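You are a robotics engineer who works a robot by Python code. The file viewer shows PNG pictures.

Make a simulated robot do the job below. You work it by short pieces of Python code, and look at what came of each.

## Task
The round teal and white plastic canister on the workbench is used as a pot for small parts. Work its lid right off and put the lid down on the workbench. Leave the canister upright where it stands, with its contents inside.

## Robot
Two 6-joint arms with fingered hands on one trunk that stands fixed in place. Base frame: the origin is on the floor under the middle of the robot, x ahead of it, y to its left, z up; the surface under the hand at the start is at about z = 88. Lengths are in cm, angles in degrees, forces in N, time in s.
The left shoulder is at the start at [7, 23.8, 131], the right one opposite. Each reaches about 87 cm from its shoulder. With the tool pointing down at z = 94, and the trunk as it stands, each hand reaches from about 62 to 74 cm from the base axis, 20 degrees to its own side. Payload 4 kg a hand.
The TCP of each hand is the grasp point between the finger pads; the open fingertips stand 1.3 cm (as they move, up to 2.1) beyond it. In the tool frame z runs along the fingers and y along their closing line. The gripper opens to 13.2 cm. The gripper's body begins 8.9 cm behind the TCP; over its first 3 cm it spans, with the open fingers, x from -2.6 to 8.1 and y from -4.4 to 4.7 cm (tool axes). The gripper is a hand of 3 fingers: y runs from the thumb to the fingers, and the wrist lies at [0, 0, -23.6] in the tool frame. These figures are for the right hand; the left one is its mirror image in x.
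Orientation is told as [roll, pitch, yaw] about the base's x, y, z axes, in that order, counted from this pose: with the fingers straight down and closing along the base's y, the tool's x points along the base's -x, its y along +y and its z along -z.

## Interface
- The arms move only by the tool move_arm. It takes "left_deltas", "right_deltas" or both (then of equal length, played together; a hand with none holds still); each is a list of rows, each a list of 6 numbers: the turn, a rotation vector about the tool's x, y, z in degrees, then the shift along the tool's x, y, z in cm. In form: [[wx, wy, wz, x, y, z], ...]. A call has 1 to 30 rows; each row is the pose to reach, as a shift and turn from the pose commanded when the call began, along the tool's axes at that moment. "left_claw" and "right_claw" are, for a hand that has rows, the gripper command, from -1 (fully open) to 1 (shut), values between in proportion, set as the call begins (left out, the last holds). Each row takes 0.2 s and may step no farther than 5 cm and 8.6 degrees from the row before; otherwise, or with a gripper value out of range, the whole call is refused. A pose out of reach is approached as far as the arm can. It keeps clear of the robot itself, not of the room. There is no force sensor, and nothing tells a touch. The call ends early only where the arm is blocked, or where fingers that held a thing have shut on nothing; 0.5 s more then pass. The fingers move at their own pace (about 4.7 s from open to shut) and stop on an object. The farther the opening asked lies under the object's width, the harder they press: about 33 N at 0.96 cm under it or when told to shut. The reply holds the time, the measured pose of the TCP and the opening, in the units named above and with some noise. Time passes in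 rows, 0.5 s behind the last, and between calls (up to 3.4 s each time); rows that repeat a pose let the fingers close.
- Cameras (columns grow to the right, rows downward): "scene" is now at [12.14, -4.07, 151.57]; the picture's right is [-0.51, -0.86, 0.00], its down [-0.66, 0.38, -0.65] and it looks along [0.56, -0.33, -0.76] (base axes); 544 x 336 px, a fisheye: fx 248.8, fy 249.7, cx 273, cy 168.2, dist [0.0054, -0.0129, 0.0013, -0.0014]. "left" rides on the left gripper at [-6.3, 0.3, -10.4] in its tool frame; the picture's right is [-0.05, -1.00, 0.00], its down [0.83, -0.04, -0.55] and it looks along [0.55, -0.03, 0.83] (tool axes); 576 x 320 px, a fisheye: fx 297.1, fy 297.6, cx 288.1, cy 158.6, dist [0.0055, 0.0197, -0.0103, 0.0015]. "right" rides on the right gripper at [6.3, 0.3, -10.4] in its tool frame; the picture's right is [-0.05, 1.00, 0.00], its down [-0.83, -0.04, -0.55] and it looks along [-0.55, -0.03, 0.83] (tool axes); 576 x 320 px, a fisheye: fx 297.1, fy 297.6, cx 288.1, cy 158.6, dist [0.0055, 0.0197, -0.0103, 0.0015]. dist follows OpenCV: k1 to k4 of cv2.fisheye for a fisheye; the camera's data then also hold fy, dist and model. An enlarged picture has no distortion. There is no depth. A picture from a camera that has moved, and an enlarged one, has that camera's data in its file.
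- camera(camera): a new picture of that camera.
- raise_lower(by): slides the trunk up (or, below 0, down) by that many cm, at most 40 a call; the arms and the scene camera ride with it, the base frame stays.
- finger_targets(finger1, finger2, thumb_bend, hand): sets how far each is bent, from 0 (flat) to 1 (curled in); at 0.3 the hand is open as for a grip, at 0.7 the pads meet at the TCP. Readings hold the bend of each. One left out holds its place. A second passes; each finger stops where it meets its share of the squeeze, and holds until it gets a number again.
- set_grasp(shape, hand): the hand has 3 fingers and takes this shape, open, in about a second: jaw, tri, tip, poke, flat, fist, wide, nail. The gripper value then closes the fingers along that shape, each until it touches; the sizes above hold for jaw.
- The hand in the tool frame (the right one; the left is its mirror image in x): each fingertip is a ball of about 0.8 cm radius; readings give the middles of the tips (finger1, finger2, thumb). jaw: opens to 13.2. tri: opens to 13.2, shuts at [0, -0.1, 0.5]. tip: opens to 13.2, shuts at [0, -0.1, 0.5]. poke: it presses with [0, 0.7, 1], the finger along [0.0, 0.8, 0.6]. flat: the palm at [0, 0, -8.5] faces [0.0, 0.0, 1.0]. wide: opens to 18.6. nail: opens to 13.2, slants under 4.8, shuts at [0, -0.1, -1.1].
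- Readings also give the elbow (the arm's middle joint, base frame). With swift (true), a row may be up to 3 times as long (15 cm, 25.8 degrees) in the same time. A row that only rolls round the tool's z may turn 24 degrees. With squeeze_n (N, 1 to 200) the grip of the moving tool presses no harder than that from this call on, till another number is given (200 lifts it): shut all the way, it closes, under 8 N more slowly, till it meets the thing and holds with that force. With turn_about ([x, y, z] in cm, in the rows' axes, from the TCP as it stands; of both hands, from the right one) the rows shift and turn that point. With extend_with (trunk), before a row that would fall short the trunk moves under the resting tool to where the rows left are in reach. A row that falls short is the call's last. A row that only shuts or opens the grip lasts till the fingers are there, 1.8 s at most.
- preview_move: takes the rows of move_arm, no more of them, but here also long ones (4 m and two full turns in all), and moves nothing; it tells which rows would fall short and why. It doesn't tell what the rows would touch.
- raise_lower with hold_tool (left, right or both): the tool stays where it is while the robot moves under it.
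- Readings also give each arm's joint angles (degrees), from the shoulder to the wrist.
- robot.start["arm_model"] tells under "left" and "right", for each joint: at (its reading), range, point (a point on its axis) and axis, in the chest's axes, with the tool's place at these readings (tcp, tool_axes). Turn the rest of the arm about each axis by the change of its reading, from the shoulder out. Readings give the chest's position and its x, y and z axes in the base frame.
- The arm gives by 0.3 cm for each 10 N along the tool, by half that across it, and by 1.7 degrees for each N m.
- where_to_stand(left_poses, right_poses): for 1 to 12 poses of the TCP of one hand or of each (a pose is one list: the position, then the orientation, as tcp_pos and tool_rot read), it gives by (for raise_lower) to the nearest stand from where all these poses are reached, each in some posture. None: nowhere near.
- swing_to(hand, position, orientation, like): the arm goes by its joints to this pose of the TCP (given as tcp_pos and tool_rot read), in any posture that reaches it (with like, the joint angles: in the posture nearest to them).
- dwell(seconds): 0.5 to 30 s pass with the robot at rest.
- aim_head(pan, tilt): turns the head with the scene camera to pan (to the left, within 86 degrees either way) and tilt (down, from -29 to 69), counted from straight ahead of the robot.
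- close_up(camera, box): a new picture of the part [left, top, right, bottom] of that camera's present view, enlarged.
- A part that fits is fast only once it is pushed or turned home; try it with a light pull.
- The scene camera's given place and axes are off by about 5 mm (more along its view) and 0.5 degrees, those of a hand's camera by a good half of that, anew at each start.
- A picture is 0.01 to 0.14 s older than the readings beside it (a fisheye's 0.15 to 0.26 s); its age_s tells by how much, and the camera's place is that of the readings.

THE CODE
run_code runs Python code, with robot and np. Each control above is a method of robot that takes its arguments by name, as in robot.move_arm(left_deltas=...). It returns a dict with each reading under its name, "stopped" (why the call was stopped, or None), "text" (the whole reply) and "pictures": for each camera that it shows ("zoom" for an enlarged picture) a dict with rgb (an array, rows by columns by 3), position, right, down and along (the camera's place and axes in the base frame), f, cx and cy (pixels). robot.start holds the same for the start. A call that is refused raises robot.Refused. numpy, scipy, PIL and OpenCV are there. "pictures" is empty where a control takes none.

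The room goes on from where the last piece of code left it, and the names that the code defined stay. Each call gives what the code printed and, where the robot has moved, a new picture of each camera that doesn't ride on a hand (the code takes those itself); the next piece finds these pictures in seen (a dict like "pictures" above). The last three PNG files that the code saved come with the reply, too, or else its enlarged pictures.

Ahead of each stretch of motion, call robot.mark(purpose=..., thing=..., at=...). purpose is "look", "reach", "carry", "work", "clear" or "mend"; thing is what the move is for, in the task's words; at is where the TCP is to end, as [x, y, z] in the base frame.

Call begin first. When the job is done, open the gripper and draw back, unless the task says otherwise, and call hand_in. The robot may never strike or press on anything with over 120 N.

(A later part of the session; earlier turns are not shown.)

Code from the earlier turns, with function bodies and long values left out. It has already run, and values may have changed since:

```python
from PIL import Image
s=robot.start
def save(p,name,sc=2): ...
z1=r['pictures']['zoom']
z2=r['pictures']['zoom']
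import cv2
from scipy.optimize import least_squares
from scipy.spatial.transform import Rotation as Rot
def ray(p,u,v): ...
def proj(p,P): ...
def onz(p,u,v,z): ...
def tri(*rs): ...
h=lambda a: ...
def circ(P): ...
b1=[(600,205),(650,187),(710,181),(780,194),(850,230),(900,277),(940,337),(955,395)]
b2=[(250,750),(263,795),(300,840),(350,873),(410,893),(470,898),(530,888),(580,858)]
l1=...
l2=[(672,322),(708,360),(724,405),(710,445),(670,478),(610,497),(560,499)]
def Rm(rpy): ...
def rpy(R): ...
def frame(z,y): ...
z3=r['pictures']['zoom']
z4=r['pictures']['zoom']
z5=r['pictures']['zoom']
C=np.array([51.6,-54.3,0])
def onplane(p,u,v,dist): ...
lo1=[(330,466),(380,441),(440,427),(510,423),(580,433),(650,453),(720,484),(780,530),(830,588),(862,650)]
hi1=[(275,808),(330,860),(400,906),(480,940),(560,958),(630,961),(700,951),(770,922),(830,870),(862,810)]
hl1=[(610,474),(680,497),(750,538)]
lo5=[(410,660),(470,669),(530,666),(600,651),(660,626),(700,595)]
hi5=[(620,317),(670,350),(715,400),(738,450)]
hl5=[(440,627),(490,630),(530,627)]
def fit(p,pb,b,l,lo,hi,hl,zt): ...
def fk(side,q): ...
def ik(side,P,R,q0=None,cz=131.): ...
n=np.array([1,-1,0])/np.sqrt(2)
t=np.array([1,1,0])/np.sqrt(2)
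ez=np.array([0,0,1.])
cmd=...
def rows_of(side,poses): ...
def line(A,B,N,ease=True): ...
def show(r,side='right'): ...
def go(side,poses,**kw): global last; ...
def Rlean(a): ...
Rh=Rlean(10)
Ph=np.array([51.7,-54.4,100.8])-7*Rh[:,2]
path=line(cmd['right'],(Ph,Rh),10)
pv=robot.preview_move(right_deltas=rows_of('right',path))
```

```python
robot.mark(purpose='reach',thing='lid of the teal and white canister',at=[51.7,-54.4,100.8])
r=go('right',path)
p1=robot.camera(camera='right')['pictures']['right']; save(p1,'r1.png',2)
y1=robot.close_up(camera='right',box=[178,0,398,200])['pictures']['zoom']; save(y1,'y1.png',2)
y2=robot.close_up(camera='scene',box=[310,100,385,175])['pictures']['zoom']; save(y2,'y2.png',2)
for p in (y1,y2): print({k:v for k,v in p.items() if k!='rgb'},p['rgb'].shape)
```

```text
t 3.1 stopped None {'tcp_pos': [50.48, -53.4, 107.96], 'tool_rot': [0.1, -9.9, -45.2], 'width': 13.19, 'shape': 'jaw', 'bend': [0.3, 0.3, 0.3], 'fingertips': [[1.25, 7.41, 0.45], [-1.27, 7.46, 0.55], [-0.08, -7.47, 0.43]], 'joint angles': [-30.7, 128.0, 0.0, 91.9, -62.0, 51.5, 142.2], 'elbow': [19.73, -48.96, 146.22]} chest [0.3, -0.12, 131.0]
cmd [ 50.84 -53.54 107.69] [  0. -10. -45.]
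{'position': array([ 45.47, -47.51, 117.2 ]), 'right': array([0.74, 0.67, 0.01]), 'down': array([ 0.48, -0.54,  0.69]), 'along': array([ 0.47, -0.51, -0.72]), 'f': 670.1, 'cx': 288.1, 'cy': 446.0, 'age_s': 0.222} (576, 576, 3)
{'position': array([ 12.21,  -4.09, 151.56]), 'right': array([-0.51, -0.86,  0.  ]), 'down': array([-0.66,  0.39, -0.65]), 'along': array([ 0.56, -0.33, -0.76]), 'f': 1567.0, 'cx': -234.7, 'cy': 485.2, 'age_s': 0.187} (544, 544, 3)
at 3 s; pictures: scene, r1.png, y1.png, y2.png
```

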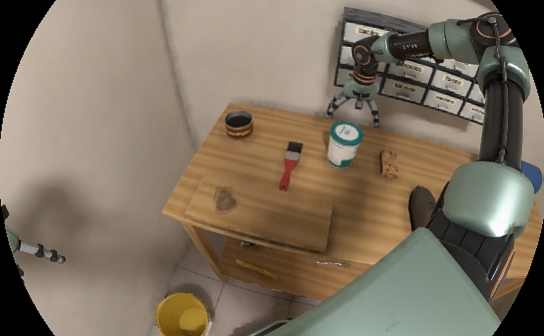

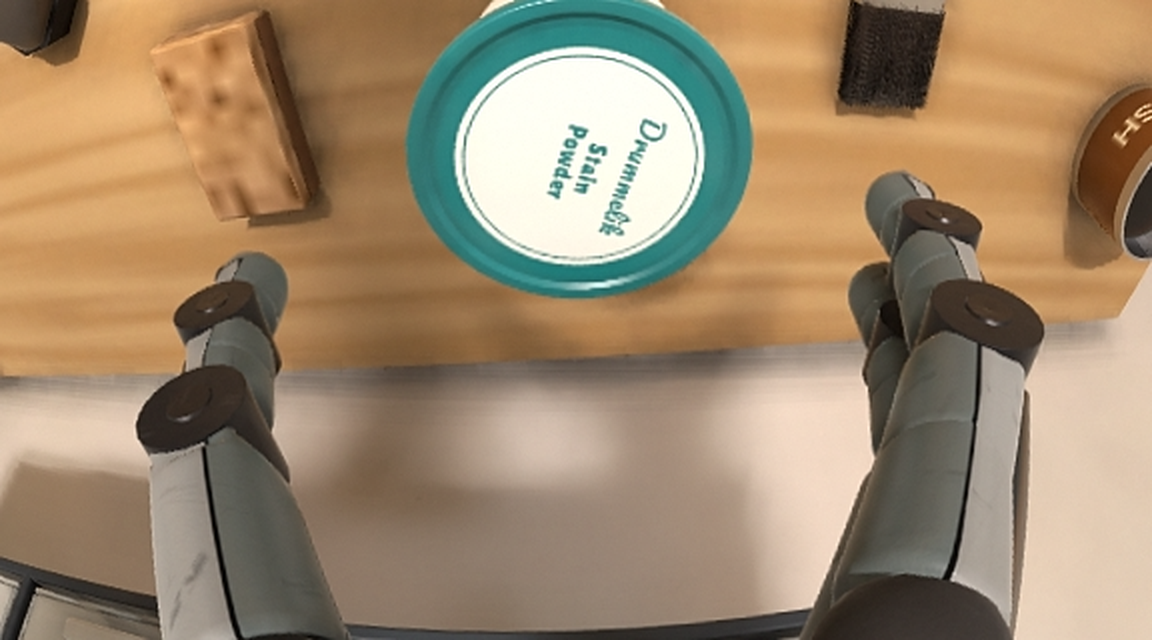

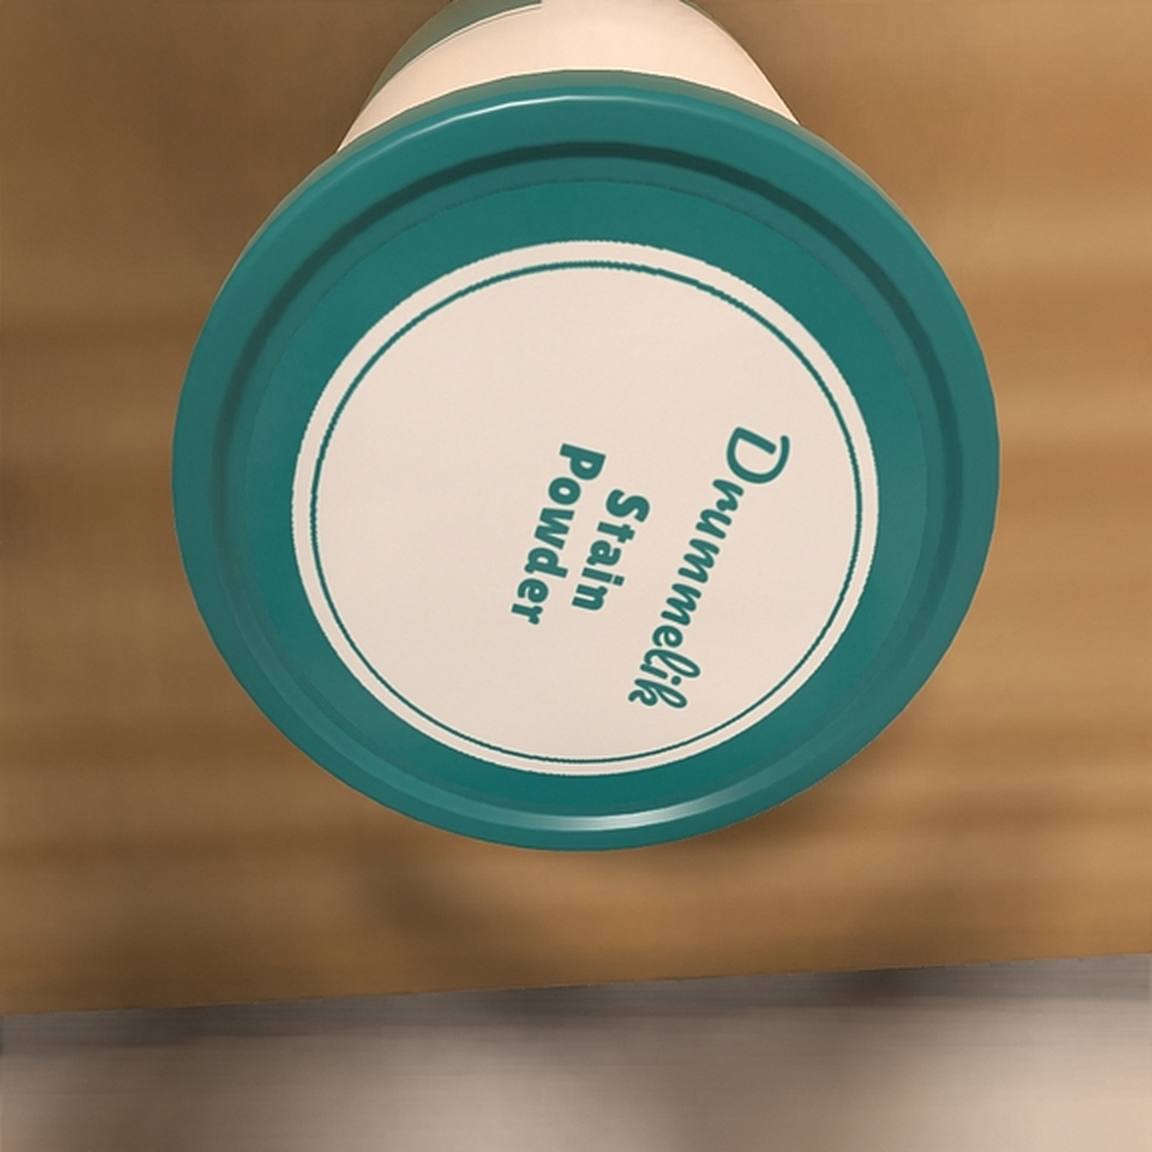

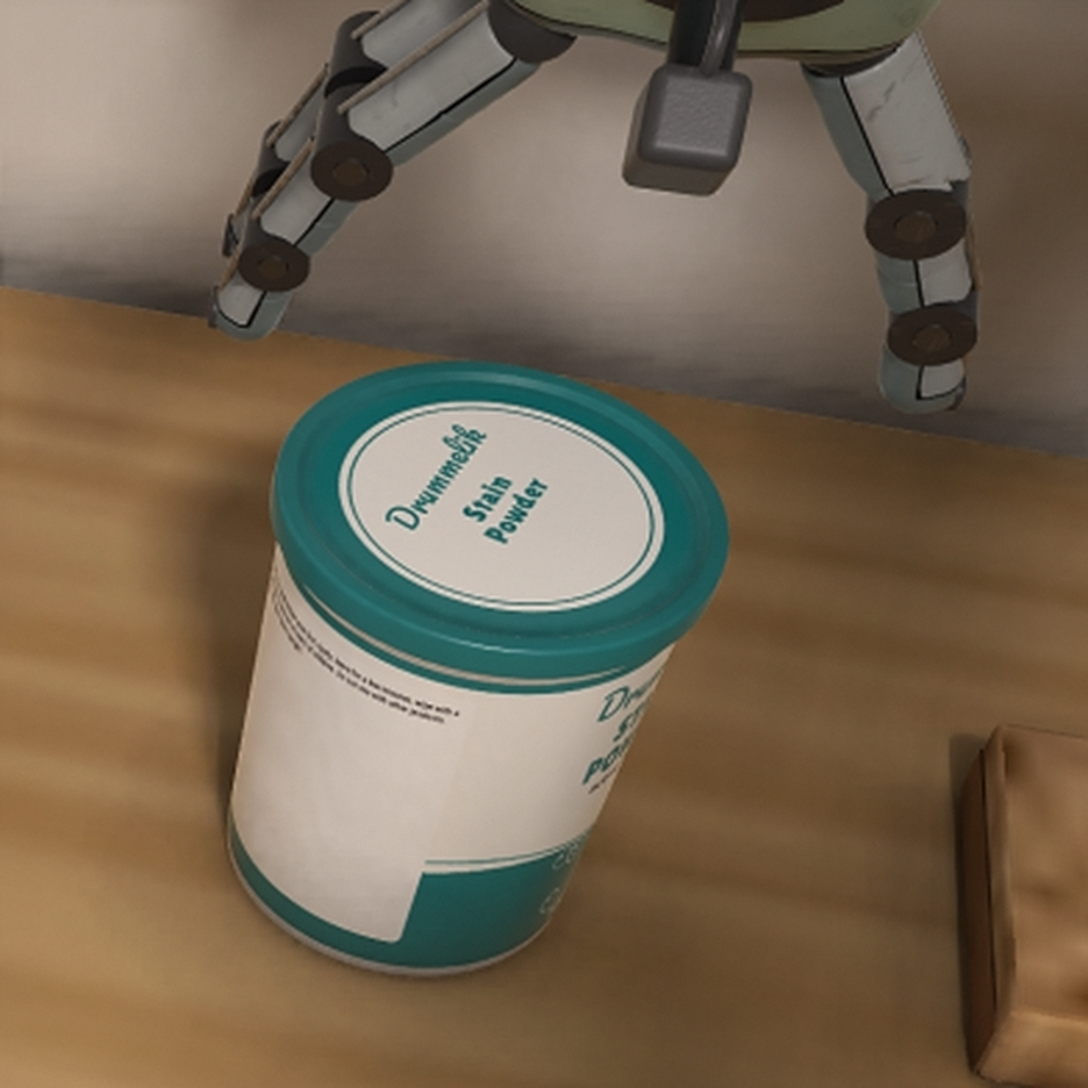

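```python
from scipy import ndimage as ndi
def label_edge(p,seed):
    im=p['rgb'].astype(int); m=im[...,0]>120
    lab,_=ndi.label(ndi.binary_closing(m,iterations=3)); mm=ndi.binary_fill_holes(lab==lab[seed[1],seed[0]])
    big=cv2.resize(mm.astype(np.float32),None,fx=4,fy=4,interpolation=cv2.INTER_LINEAR)>0.5
    c=max(cv2.findContours(big.astype(np.uint8),cv2.RETR_EXTERNAL,cv2.CHAIN_APPROX_NONE)[0],key=len)[::20,0]
    return (c+.5)/4-.5
e0=label_edge(z1,(230,310)); e1=label_edge(y1,(230,220)); e2=label_edge(y2,(290,270))
for z in [99.5,100,100.5,101,101.5]:
    print(z,*[circ([onz(p,u,v,z) for u,v in e]) for p,e in ((z1,e0),(y1,e1),(y2,e2))])
for a,b,c in [((472,738),(536,622),(535,481)),((585,671),(563,448),(503,541)),((800,317),(541,8),(426,861))]:
    print(tri(ray(z1,h(a[0]),h(a[1])),ray(y1,h(b[0]),h(b[1]))),tri(ray(y2,h(c[0]),h(c[1])),ray(y1,h(b[0]),h(b[1]))))
Pm=np.array(last['right_tcp_pos']);Rr=Rm(last['right_tool_rot'])
tips=Pm+np.array(last['right_fingertips'])@Rr.T
print('tips',tips,proj(y2,tips)*2,proj(p1,tips)*2)
print('cam from tcp',Pm+Rr@[6.3,.3,-10.4],p1['position'])
print('cab',[ (dd,onplane(p1,h(570),h(628),dd),onplane(p1,h(30),h(575),dd)) for dd in (4,6,8,10,12)])
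print(robot.camera(camera='right')['text'])
```

```text
99.5 (array([ 52.62, -55.04,   4.07]), np.float64(0.03)) (array([ 52.3 , -54.66,   4.24]), np.float64(0.02)) (array([ 51.48, -55.35,   3.96]), np.float64(0.05))
100 (array([ 52.25, -54.75,   4.  ]), np.float64(0.03)) (array([ 52.1 , -54.45,   4.12]), np.float64(0.02)) (array([ 51.11, -54.86,   3.92]), np.float64(0.05))
100.5 (array([ 51.88, -54.47,   3.94]), np.float64(0.03)) (array([ 51.91, -54.25,   4.  ]), np.float64(0.02)) (array([ 50.73, -54.37,   3.89]), np.float64(0.05))
101 (array([ 51.5 , -54.18,   3.87]), np.float64(0.03)) (array([ 51.72, -54.05,   3.88]), np.float64(0.02)) (array([ 50.35, -53.87,   3.85]), np.float64(0.05))
101.5 (array([ 51.13, -53.89,   3.8 ]), np.float64(0.03)) (array([ 51.52, -53.85,   3.76]), np.float64(0.02)) (array([ 49.97, -53.38,   3.81]), np.float64(0.05))
(array([ 52.23, -55.81, 100.32]), [0.12, 0.12]) (array([ 52.11, -56.36,  99.54]), [0.55, 0.55])
(array([ 50.67, -53.36, 100.65]), [0.04, 0.04]) (array([ 50.52, -53.86,  99.85]), [0.49, 0.49])
(array([ 48.11, -51.03,  92.96]), [0.1, 0.1]) (array([ 47.89, -51.35,  92.02]), [0.46, 0.46])
tips [[ 54.92 -47.36 107.31]
 [ 56.72 -49.1  107.65]
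 [ 45.29 -58.77 107.54]] [[212.51 273.26]
 [225.4  197.33]
 [889.17 335.17]] [[900.26 207.52]
 [878.47 302.9 ]
 [248.09 290.58]]
cam from tcp [ 45.05 -47.53 117.12] [ 45.47 -47.51 117.2 ]
cab [(4, array([ 54.18, -57.37, 113.27]), array([ 42.27, -69.28, 113.81])), (6, array([ 55.51, -58.87, 112.68]), array([ 41.79, -72.6 , 113.29])), (8, array([ 56.84, -60.38, 112.08]), array([ 41.3 , -75.91, 112.78])), (10, array([ 58.16, -61.88, 111.48]), array([ 40.82, -79.23, 112.26])), (12, array([ 59.49, -63.38, 110.88]), array([ 40.33, -82.54, 111.74]))]
taken
at 3 s; pictures: none, as the robot has not moved
```

```python
cmd['right'][0]=Pm.copy()
C=np.array([51.8,-54.13,0.])
ax=np.cross(ez,t)   # positive turn about ax tips the top toward +t (fingers' side down, thumb's side up)
def rotax(deg): return Rot.from_rotvec(ax*np.radians(deg)).as_matrix()
Rg=rotax(-2)@Rlean(5); Pg=C+ez*100.35-0.85*Rg[:,2]
print(Pg,rpy(Rg),ik('right',Pg,Rg))
robot.mark(purpose='reach',thing='lid of the teal and white canister',at=[float(v) for v in Pg])
r=go('right',line(cmd['right'],(Pg,Rg),6),right_claw=-0.9)
r=go('right',[(Pg,Rg)],right_claw=1)
def look(tag,box=[310,105,385,180]):
    a=robot.camera(camera='right')['pictures']['right']; save(a,tag+'_r.png',2)
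    b=robot.close_up(camera='scene',box=box)['pictures']['zoom']; save(b,tag+'_s.png',2)
    return a,b
g_r,g_s=look('g')
```

```text
[ 51.73 -54.1  101.2 ] [  2.01  -5.   -45.17] (array([-47.35, 132.53,   0.  ,  80.79, -43.14,  44.14, 127.43]), 0.0, array([ 24.92, -47.32, 143.57]))
t 4.8 stopped None {'tcp_pos': [52.12, -54.32, 101.18], 'tool_rot': [1.9, -5.3, -45.0], 'width': 12.42, 'shape': 'jaw', 'bend': [0.32, 0.32, 0.33], 'fingertips': [[1.17, 7.09, 0.49], [-1.24, 7.02, 0.55], [-0.01, -7.1, 0.36]], 'joint angles': [-46.8, 132.4, 0.0, 81.0, -43.8, 44.2, 127.6], 'elbow': [24.83, -48.02, 143.69]} chest [0.33, -0.11, 131.0]
cmd [ 51.73 -54.1  101.2 ] [  2.01  -5.   -45.17]
t 6.3 stopped None {'tcp_pos': [51.96, -54.21, 101.16], 'tool_rot': [1.8, -5.3, -45.1], 'width': 10.19, 'shape': 'jaw', 'bend': [0.39, 0.39, 0.39], 'fingertips': [[1.18, 5.94, 0.49], [-1.2, 5.93, 0.49], [0.0, -6.1, 0.51]], 'joint angles': [-46.7, 132.4, 0.0, 81.2, -44.1, 44.2, 128.1], 'elbow': [24.71, -47.42, 143.28]} chest [0.31, -0.1, 131.0]
cmd [ 51.73 -54.1  101.2 ] [  2.01  -5.   -45.17]
at 6 s; pictures: scene, g_r.png, g_s.png
```

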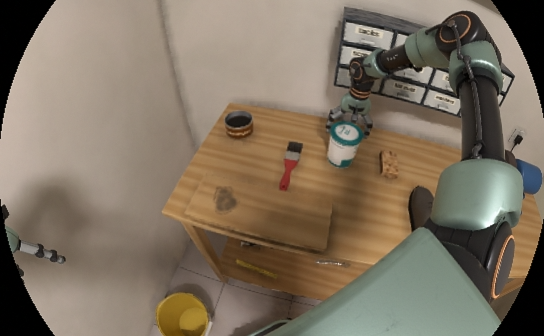

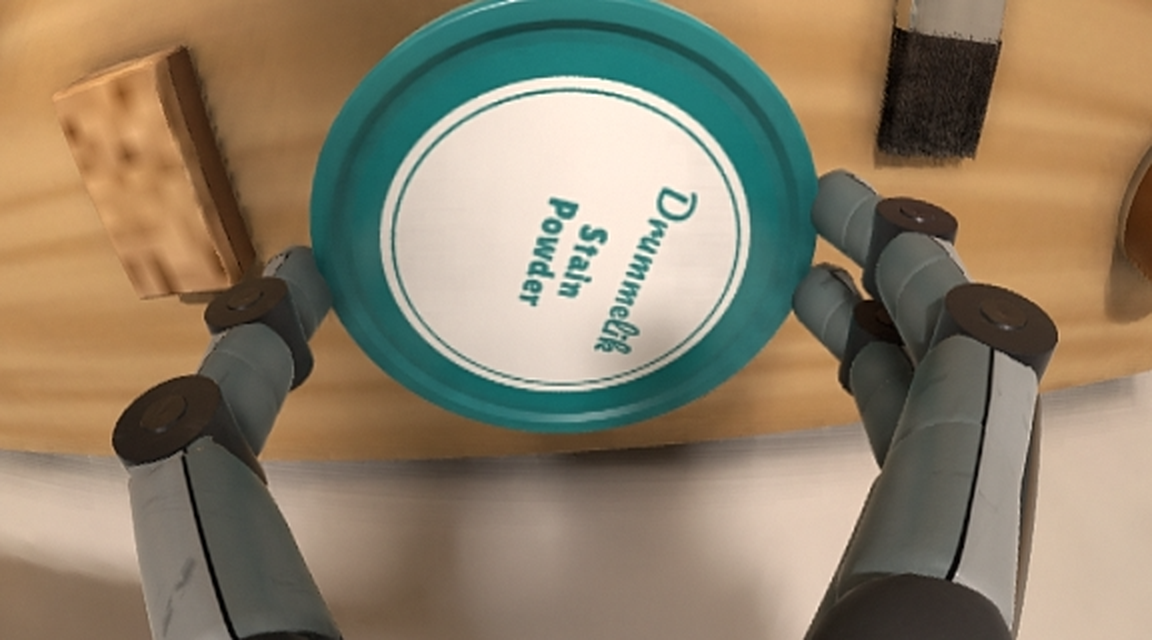

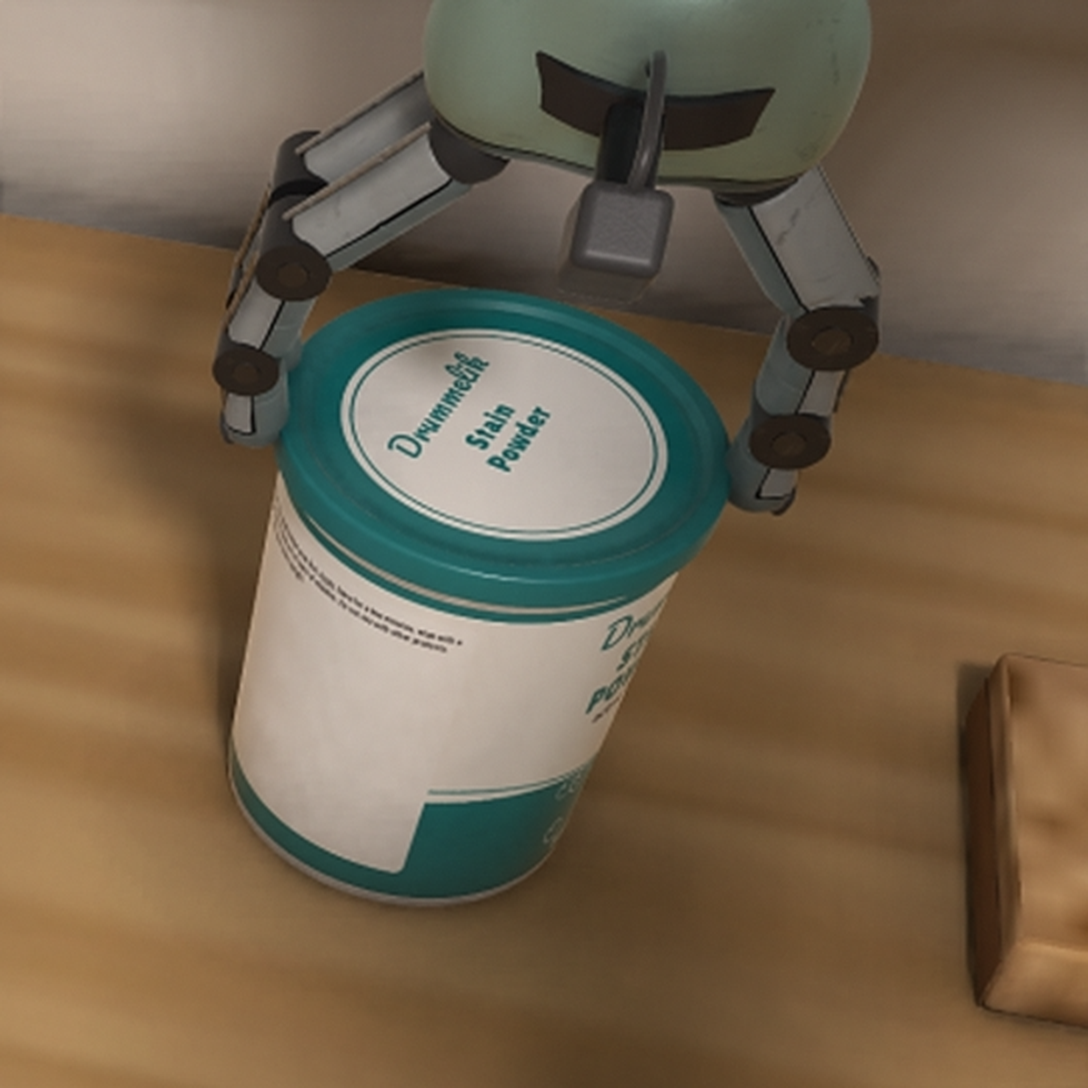

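```python
def fit3d(p,e,rad,c0,n0=(0,0)):
    D=np.array([ray(p,u,v)[1] for u,v in e]); o=p['position']
    def f(x):
        nn=np.array([x[3],x[4],1]);nn=nn/np.linalg.norm(nn); P=o+D*(((x[:3]-o)@nn)/(D@nn))[:,None]
        return np.linalg.norm(P-x[:3],axis=1)-rad
    r=least_squares(f,[*c0,*n0],loss='soft_l1',f_scale=.03); nn=np.array([r.x[3],r.x[4],1]); return r.x[:3],nn/np.linalg.norm(nn),np.abs(r.fun).max()
def camtool(p,P):  # point to tool frame by the camera's own mount
    q=P-p['position']; X=np.array([q@p['right'],q@p['down'],q@p['along']]); return Mo+Mr@X
Mr=Rm(s['right_tool_rot']).T@np.c_[p0_right['right'],p0_right['down'],p0_right['along']]; Mo=np.array([6.05,0.5,-10.4])
def lidpose(p):
    e=label_edge(p,(240,110)); c,nn,err=fit3d(p,e,3.88,C+ez*101)
    print('label',c,'tilt t,n',np.degrees(np.arcsin([nn@t,nn@n])),'err',round(err,2),'tool',camtool(p,c),camtool(p,c+nn*57.3)-camtool(p,c)); return c,nn
lidpose(g_r)
for (u,v),x in zip([(845,205),(826,295),(305,283)],[1.2,-1.2,0]):
    o,d=ray(g_r,h(u),h(v)); a=camtool(g_r,o); b=camtool(g_r,o+d)-a; print(a+b*(0.5-a[2])/b[2])
a=robot.close_up(camera='scene',box=[346,120,378,152])['pictures']['zoom']; save(a,'a.png',1)
b=robot.close_up(camera='right',box=[110,95,200,185])['pictures']['zoom']; save(b,'b.png',1)
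c=robot.close_up(camera='right',box=[370,75,470,175])['pictures']['zoom']; save(c,'c.png',1)
```

```text
label [ 51.6  -54.01 100.69] tilt t,n [0.6 0.4] err 0.04 tool [ 0.28 -0.03  0.43] [ -5.62   2.42 -56.97]
[1.34 5.9  0.5 ]
[-0.88  5.82  0.5 ]
[ 0.07 -6.01  0.5 ]
at 6 s; pictures: a.png, b.png, c.png
```

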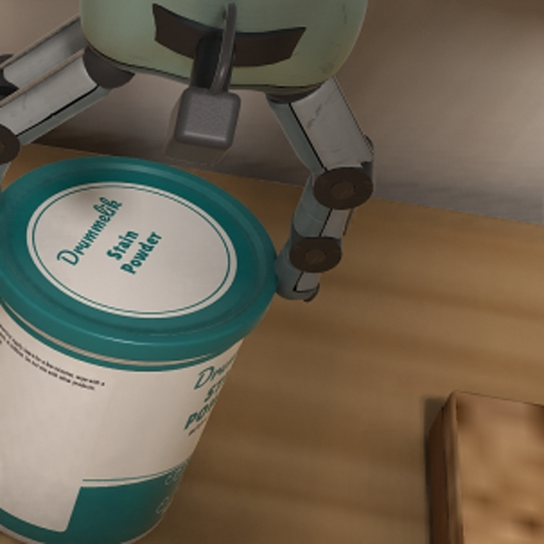

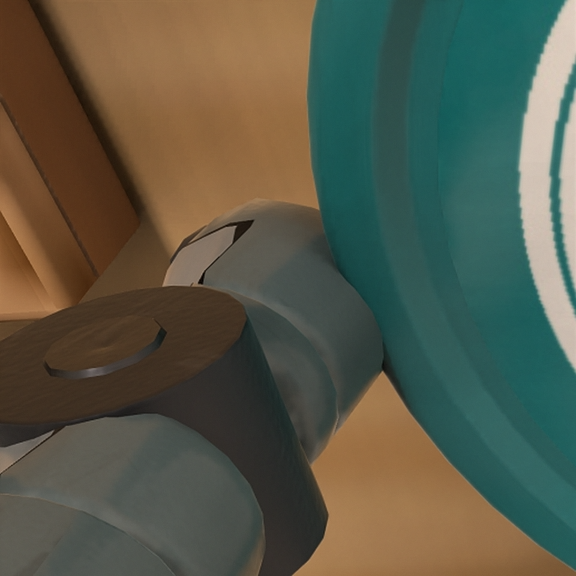

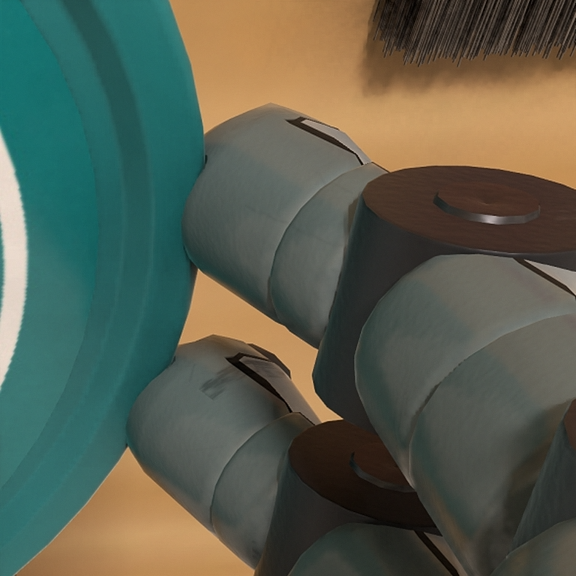

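```python
Hn=np.array([51.5,-53.95,100.6])+4.7*t
def peel(deg,press,side=0.):
    Q=rotax(deg); return (Hn+Q@(Pg-Hn)-ez*press-t*side, Q@Rg)
path=[peel(0,.25),peel(.3,.5),peel(1,.6,.03),peel(2,.6,.06),peel(3.2,.6,.1),peel(4.4,.6,.13),peel(5.4,.6,.15),peel(6,.6,.15)]
robot.mark(purpose='work',thing='lid of the teal and white canister',at=[float(v) for v in path[-1][0]])
r=go('right',path)
k_r,k_s=look('k'); lidpose(k_r)
```

```text
t 8.3 stopped None {'tcp_pos': [52.18, -54.06, 101.12], 'tool_rot': [-2.3, -5.3, -44.7], 'width': 9.92, 'shape': 'jaw', 'bend': [0.39, 0.39, 0.4], 'fingertips': [[1.18, 5.94, 0.49], [-1.2, 5.93, 0.49], [0.01, -6.13, 0.39]], 'joint angles': [-48.8, 135.9, 0.0, 80.0, -44.3, 46.0, 130.1], 'elbow': [26.4, -45.97, 143.95]} chest [0.29, 0.19, 131.0]
cmd [ 51.68 -54.14 101.08] [ -4.02  -4.99 -44.65]
label [ 51.69 -53.92 100.85] tilt t,n [3.35 0.27] err 0.04 tool [ 0.24 -0.    0.38] [ -5.53   1.06 -57.02]
at 8 s; pictures: scene, k_r.png, k_s.png
```

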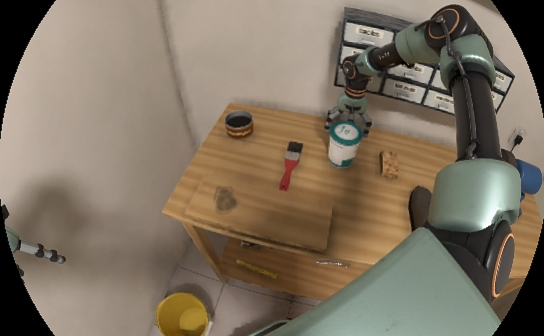

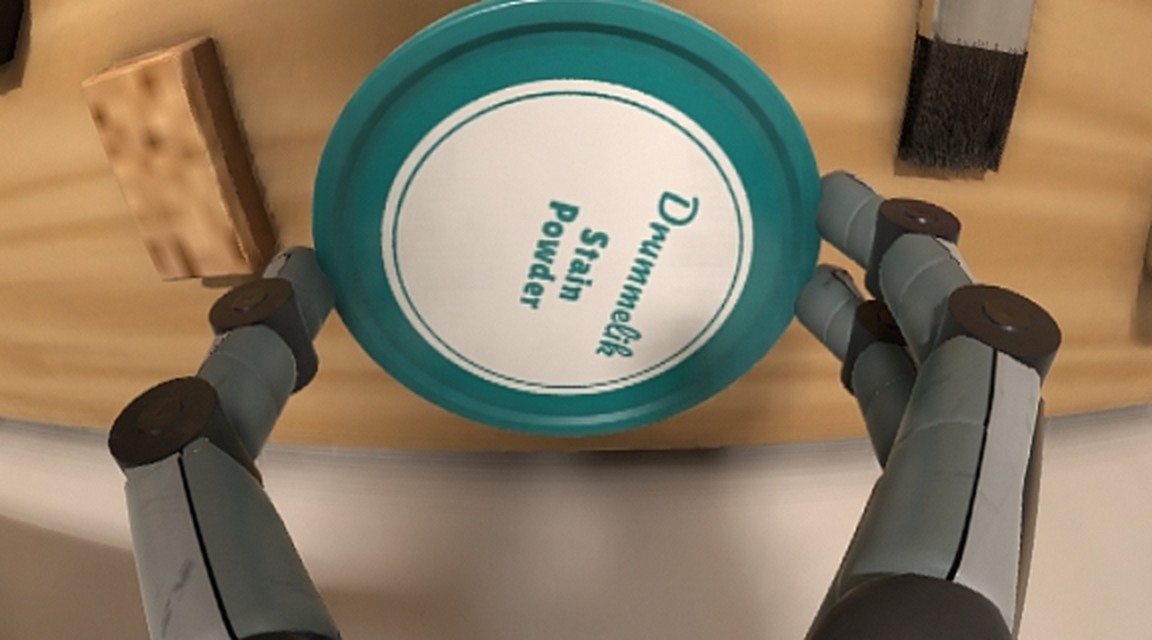

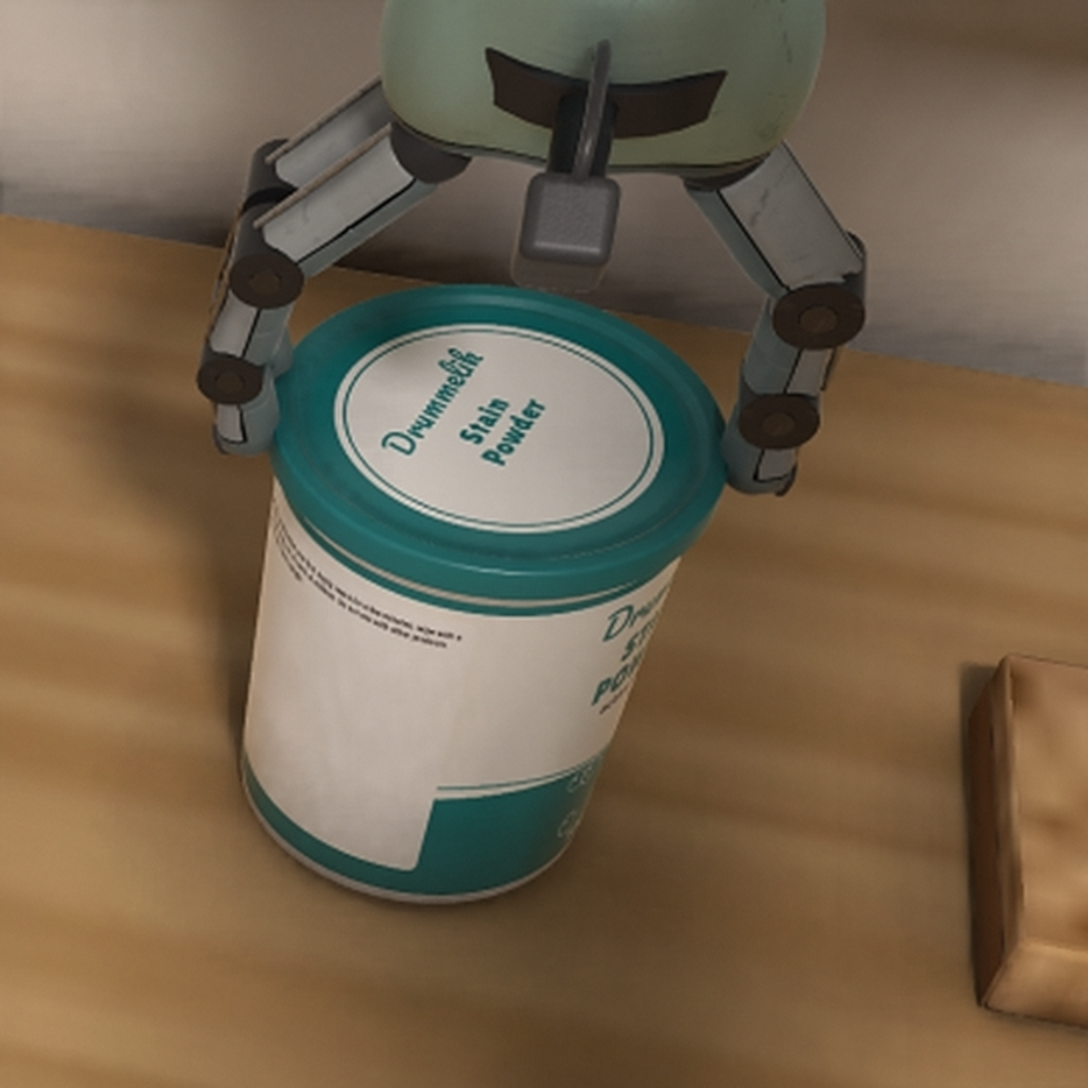

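```python
def align(ref,cur,name):
    A=cv2.cvtColor(ref['rgb'],cv2.COLOR_RGB2GRAY).astype(np.float32);B=cv2.cvtColor(cur['rgb'],cv2.COLOR_RGB2GRAY).astype(np.float32)
    m=np.zeros(A.shape,np.uint8); cv2.fillPoly(m,[np.array([(285,520),(340,585),(440,622),(540,632),(655,605),(600,750),(540,855),(430,885),(320,850),(255,760)])//2],1)
    W=np.eye(2,3,dtype=np.float32)
    for g in (15,7,3): cc,W=cv2.findTransformECC(A,B,W,cv2.MOTION_AFFINE,(3,200,1e-6),m,g)
    out=cv2.warpAffine(cur['rgb'],W,A.shape[::-1],flags=cv2.INTER_CUBIC|cv2.WARP_INVERSE_MAP)
    im=np.vstack([ref['rgb'][190:340,115:385],out[190:340,115:385]]); Image.fromarray(im).resize((im.shape[1]*4,im.shape[0]*4),Image.LANCZOS).save(name); print(cc,W)
align(g_s,k_s,'cmp.png')
```

```text
0.9974962898933675 [[  1.     0.05 -17.3 ]
 [ -0.03   1.     3.97]]
at 8 s; pictures: cmp.png
```

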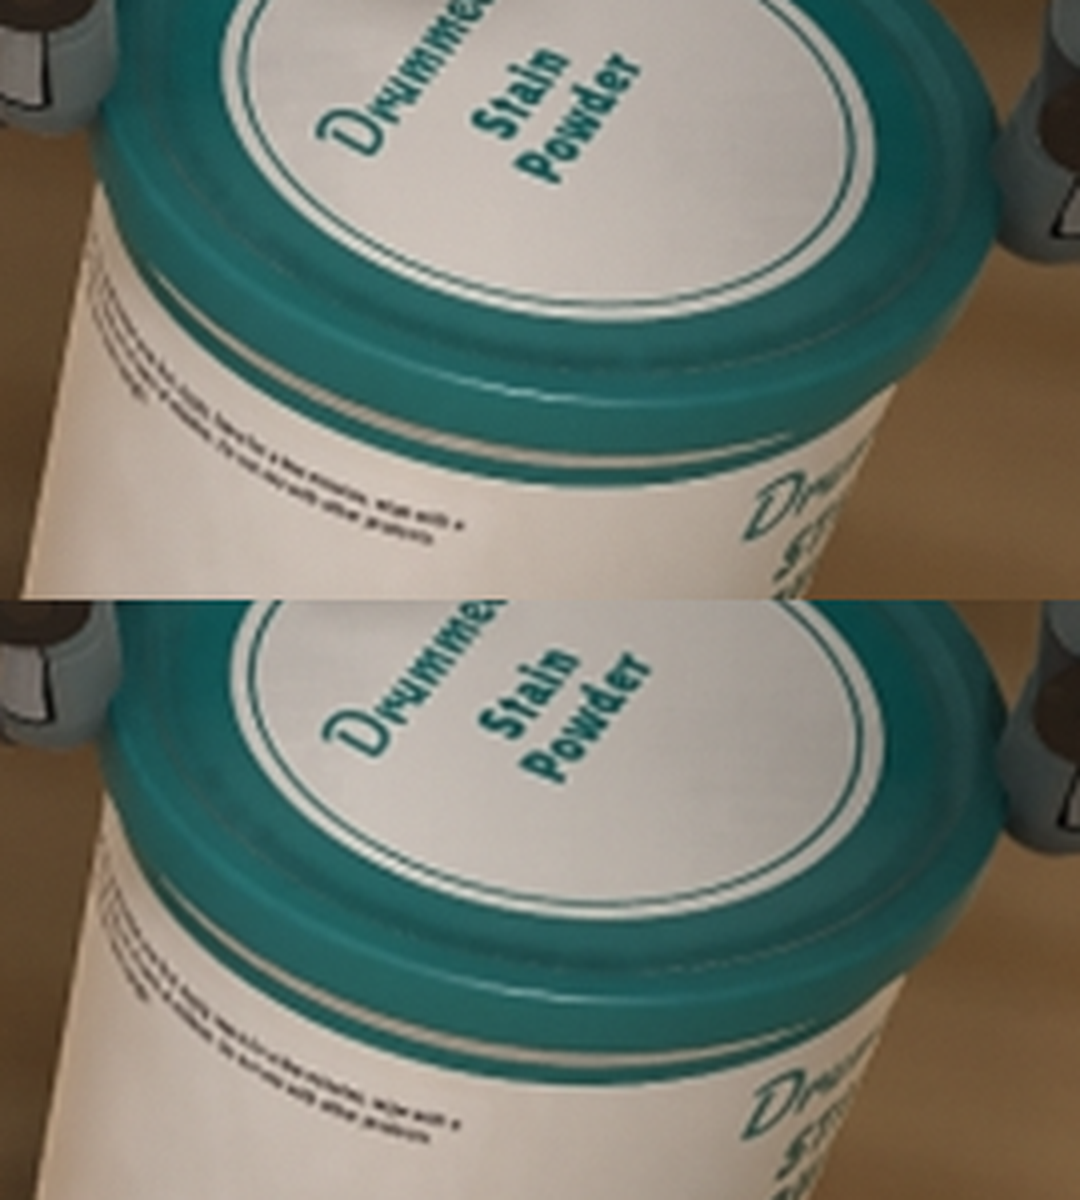

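```python
path=[peel(6.3,.9,.2),peel(7,1.2,.3),peel(8,1.35,.38),peel(9.2,1.45,.45),peel(10.3,1.5,.5),peel(11,1.5,.5)]
robot.mark(purpose='work',thing='lid of the teal and white canister',at=[float(v) for v in path[-1][0]])
r=go('right',path)
k2_r,k2_s=look('k2'); lidpose(k2_r); align(g_s,k2_s,'cmp.png')
```

```text
t 9.7 stopped None {'tcp_pos': [52.26, -53.96, 101.22], 'tool_rot': [-6.1, -5.5, -44.4], 'width': 9.9, 'shape': 'jaw', 'bend': [0.38, 0.38, 0.4], 'fingertips': [[1.18, 6.12, 0.41], [-1.16, 6.0, 0.51], [0.0, -6.01, 0.47]], 'joint angles': [-51.0, 138.8, 0.0, 78.6, -44.7, 47.5, 132.0], 'elbow': [27.71, -44.74, 143.8]} chest [0.25, 0.14, 130.94]
cmd [ 51.51 -54.31 100.57] [ -9.03  -4.94 -44.22]
label [ 52.03 -53.74 100.98] tilt t,n [4.6  0.27] err 0.04 tool [0.21 0.16 0.24] [ -5.65  -1.44 -57.01]
0.9953581462486758 [[  1.01   0.08 -25.83]
 [ -0.04   1.     3.88]]
at 10 s; pictures: scene, k2_r.png, k2_s.png, cmp.png
```

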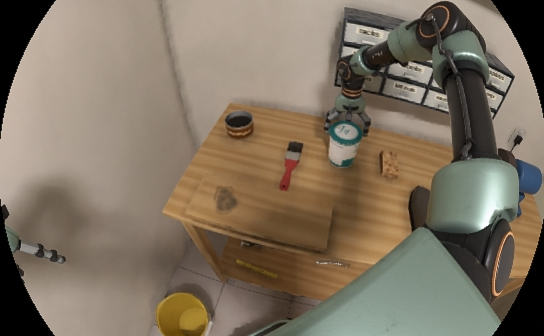

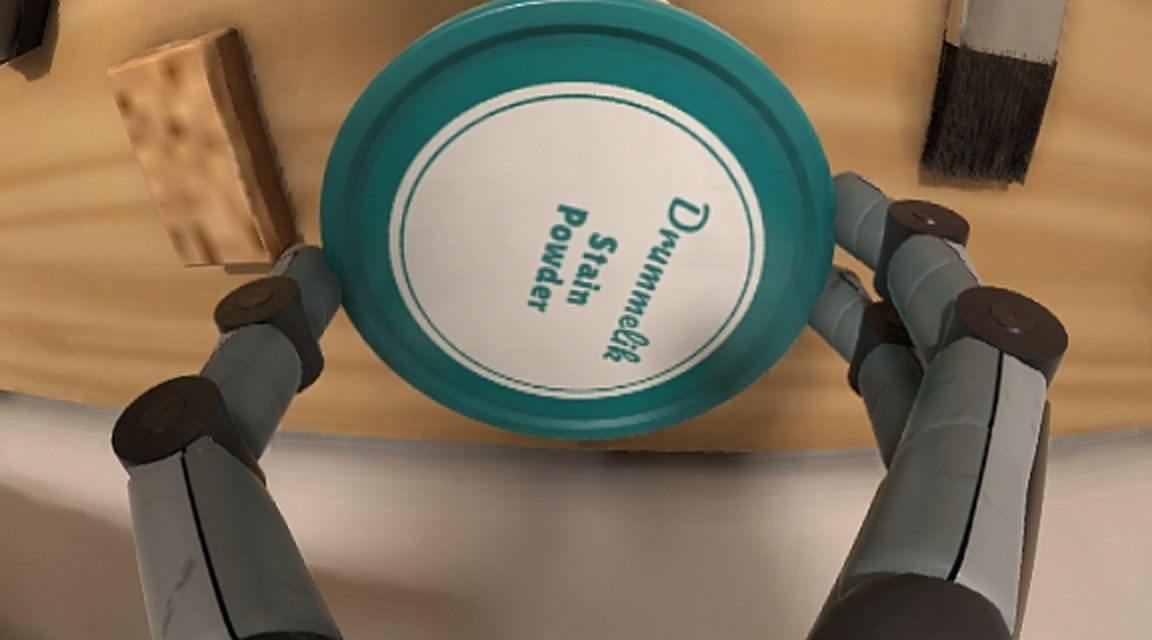

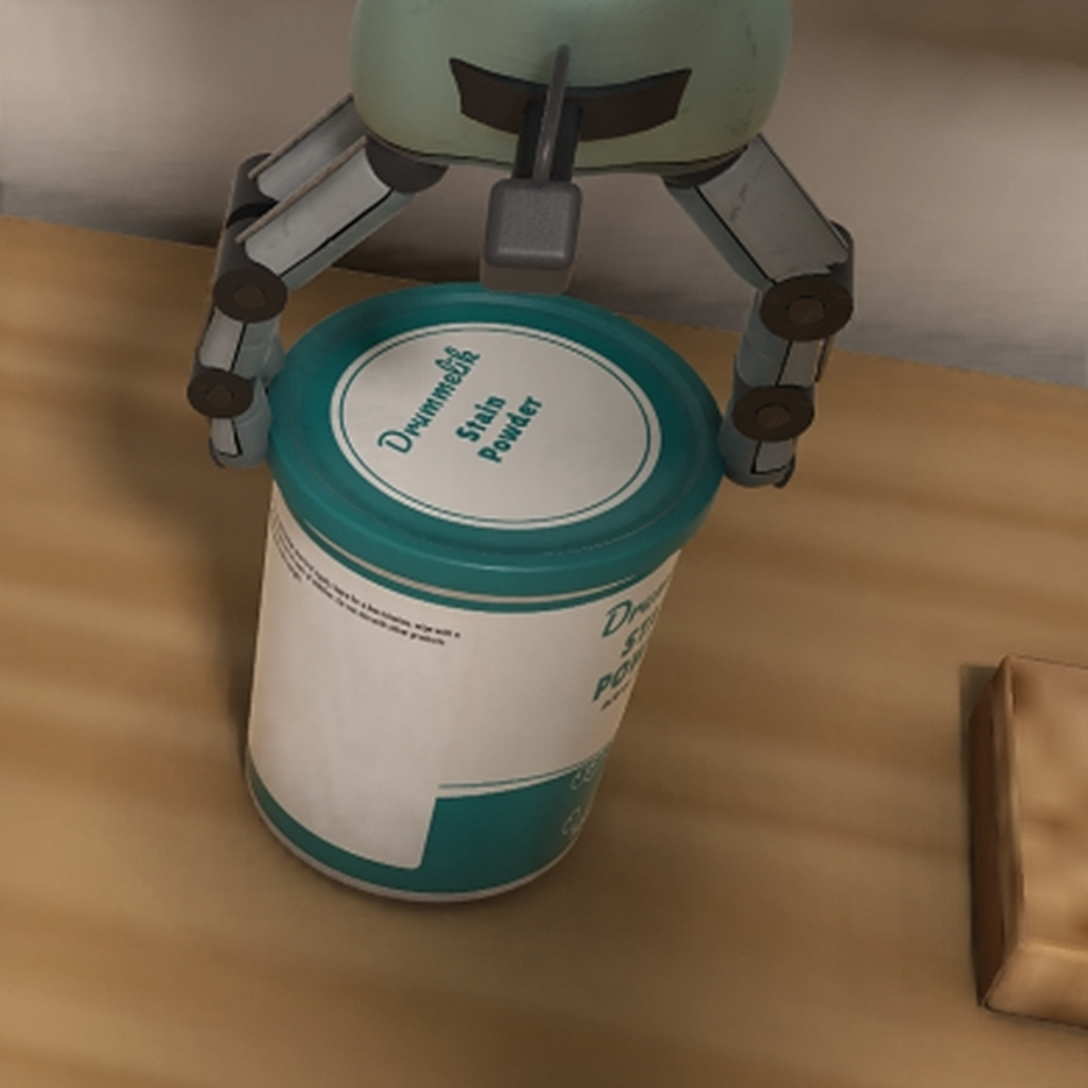

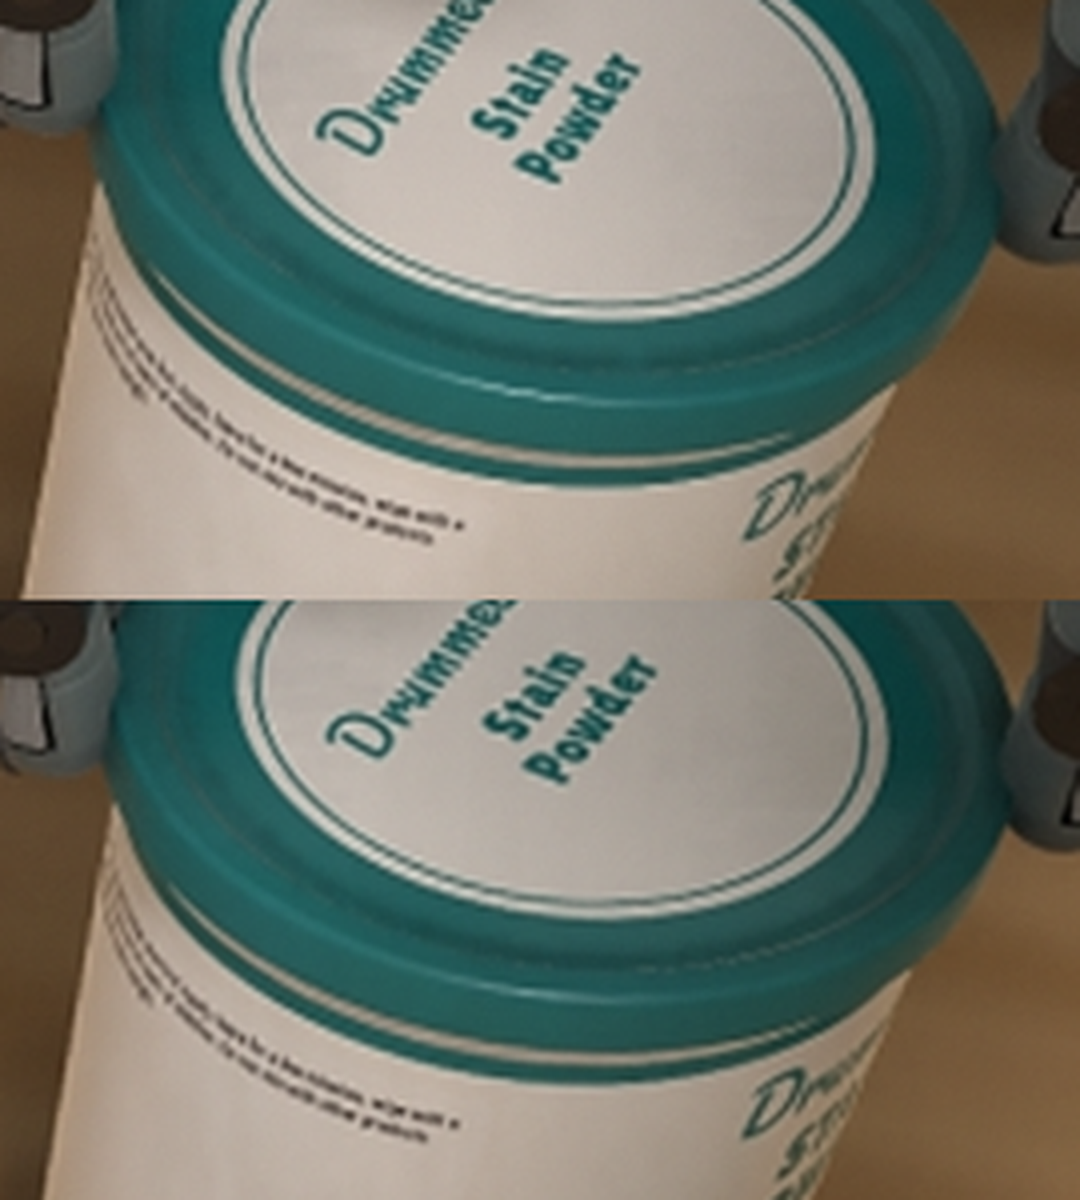

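```python
import warnings; warnings.filterwarnings('ignore')
def Rleft(az,pitch):
    a=np.radians(az);p=np.radians(pitch); z=np.array([np.cos(a)*np.cos(p),np.sin(a)*np.cos(p),-np.sin(p)]); return frame(z,[-np.sin(a),np.cos(a),0])
def ikall(side,P,R,cz=131.,N=12):
    rng=np.random.default_rng(0); rg=np.array(robot.start['arm_model'][side]['range']); out=[]
    for i in range(N):
        q,e,el=ik(side,P,R,rng.uniform(rg[:,0],rg[:,1]) if i else None,cz)
        if e<0.1 and not any(np.abs(q-o[0]).max()<2 for o in out): out.append((q.round(0),el.round(0)))
    return out
def pose(P,R): return [*map(float,P),*map(float,rpy(R))]
for P in ([52,-14,96],[52,-10,96],[55,-7,96],[60,-10,96],[48,-10,96]):
    for az in (-50,-70,-85):
        R=Rleft(az,8)
        print('L',P,az,robot.where_to_stand(left_poses=[pose(P,R)])['text'],[list(map(int,q)) for q,_ in ikall('left',np.array(P),R,N=6)])
    Q=np.array(P)+[0,0,7]
    for yaw in (-45,0,45):
        R=Rm([2,-5,yaw]); print('  R',Q,yaw,robot.where_to_stand(right_poses=[pose(Q,R)])['text'],[list(map(int,q)) for q,_ in ikall('right',Q,R,N=6)])
```

```text
L [52, -14, 96] -50 by: None []
L [52, -14, 96] -70 by: -70.0 []
L [52, -14, 96] -85 by: -60.0 []
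  R [ 52 -14 103] -45 by: None []
  R [ 52 -14 103] 0 by: None []
  R [ 52 -14 103] 45 by: None []
L [52, -10, 96] -50 by: None []
L [52, -10, 96] -70 by: -60.0 []
L [52, -10, 96] -85 by: -50.0 []
  R [ 52 -10 103] -45 by: None []
  R [ 52 -10 103] 0 by: None []
  R [ 52 -10 103] 45 by: None []
L [55, -7, 96] -50 by: -70.0 []
L [55, -7, 96] -70 by: -50.0 []
L [55, -7, 96] -85 by: -30.0 []
  R [ 55  -7 103] -45 by: None []
  R [ 55  -7 103] 0 by: None []
  R [ 55  -7 103] 45 by: None []
L [60, -10, 96] -50 by: -70.0 []
L [60, -10, 96] -70 by: -50.0 []
L [60, -10, 96] -85 by: -30.0 []
  R [ 60 -10 103] -45 by: None []
  R [ 60 -10 103] 0 by: None []
  R [ 60 -10 103] 45 by: 10.0 []
L [48, -10, 96] -50 by: None []
L [48, -10, 96] -70 by: -70.0 []
L [48, -10, 96] -85 by: -60.0 []
  R [ 48 -10 103] -45 by: None []
  R [ 48 -10 103] 0 by: None []
  R [ 48 -10 103] 45 by: None []
at 10 s; pictures: scene
```

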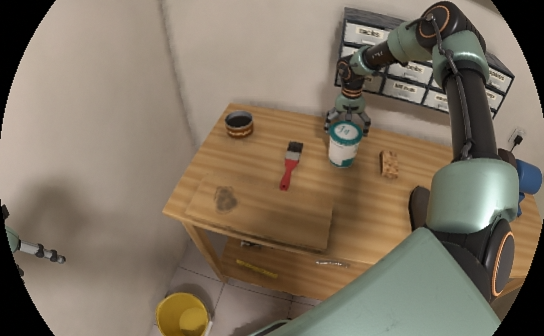

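```python
ch=np.array([0.19,0.04,131])
p,R,pts=fk('left',[28,-8.6,0,60,0,80,0]); print(p+ch,R,pts+ch)
for q5 in (-90,0,90):
  for q6 in (-60,60):
    print(ik('left',np.array([55,-7,96.]),Rleft(-85,8),[28,-8.6,0,60,q5,q6,0]))
print(ik('right',np.array([52,-14,103.]),Rm([2,-5,0]),[28,-8.6,0,60,0,60,0]))
print(ik('right',np.array([52,-14,103.]),Rm([2,-5,0]),[28,-8.6,0,60,-90,60,0]))
```

```text
[ 60.84  19.   123.58] [[ 0.07 -0.98  0.21]
 [ 0.99  0.1   0.11]
 [-0.13  0.2   0.97]] [[  6.97  16.85 131.05]
 [  6.97  23.83 131.05]
 [ 11.45  22.4  122.66]
 [ 24.54  19.03 104.5 ]
 [ 34.48  17.89 101.25]
 [ 55.87  16.29 100.64]
 [ 57.03  16.92 105.98]]
(array([ 21.8 ,  -9.15,   0.  ,  66.83,  73.56, -81.36,   0.19]), 0.0, array([ 21.55,  18.73, 102.8 ]))
(array([  24.57,   -8.41,    0.  ,   59.22, -101.94,   81.54,  172.  ]), 1.76, array([ 22.92,  19.14, 103.48]))
(array([ 21.8 ,  -9.15,   0.  ,  66.83,  73.56, -81.36,   0.19]), 0.0, array([ 21.55,  18.73, 102.8 ]))
(array([  24.57,   -8.41,    0.  ,   59.22, -101.94,   81.54,  172.  ]), 1.76, array([ 22.92,  19.14, 103.48]))
(array([ 21.8 ,  -9.15,   0.  ,  66.83,  73.56, -81.36,   0.19]), 0.0, array([ 21.55,  18.73, 102.8 ]))
(array([ 21.8 ,  -9.15,   0.  ,  66.83,  73.56, -81.36,   0.19]), 0.0, array([ 21.55,  18.73, 102.8 ]))
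(array([  22.13,   -2.68,    0.  ,  110.69, -164.  ,  115.  ,   99.17]), 7.59, array([ 21.86, -22.21, 102.55]))
(array([  22.13,   -2.68,    0.  ,  110.69, -164.  ,  115.  ,   99.17]), 7.59, array([ 21.86, -22.21, 102.55]))
at 10 s; pictures: none, as the robot has not moved
```

```python
import time
t0=time.time()
def by(**kw):
    tx=robot.where_to_stand(**kw)['text']; v=tx.split('by:')[1].split()[0]; return None if v=='None' else float(v)
for q1,q4 in [(0,90),(20,70),(35,40),(35,70),(50,40),(65,40),(80,30)]:
    out=[]
    for q2 in (4,0,-4,-8,-12,-16,-20):
        p,R,_=fk('left',[q1,q2,0,q4,75,-70,0]); out.append((q2,by(left_poses=[pose(p+ch,R)])))
    print(q1,q4,out,round(time.time()-t0))
```

```text
0 90 [(4, 0.0), (0, 0.0), (-4, 0.0), (-8, 0.0), (-12, -60.0), (-16, -60.0), (-20, -70.0)] 2
20 70 [(4, -10.0), (0, -10.0), (-4, -10.0), (-8, -10.0), (-12, -40.0), (-16, -50.0), (-20, -60.0)] 3
35 40 [(4, -30.0), (0, -30.0), (-4, -30.0), (-8, -30.0), (-12, -40.0), (-16, -50.0), (-20, -60.0)] 4
35 70 [(4, -20.0), (0, -20.0), (-4, -20.0), (-8, -20.0), (-12, -20.0), (-16, -20.0), (-20, -30.0)] 5
50 40 [(4, -20.0), (0, -20.0), (-4, -20.0), (-8, -20.0), (-12, -20.0), (-16, -20.0), (-20, -30.0)] 6
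65 40 [(4, None), (0, None), (-4, None), (-8, None), (-12, None), (-16, None), (-20, None)] 7
80 30 [(4, None), (0, None), (-4, None), (-8, None), (-12, None), (-16, None), (-20, None)] 9
at 10 s; pictures: scene
```

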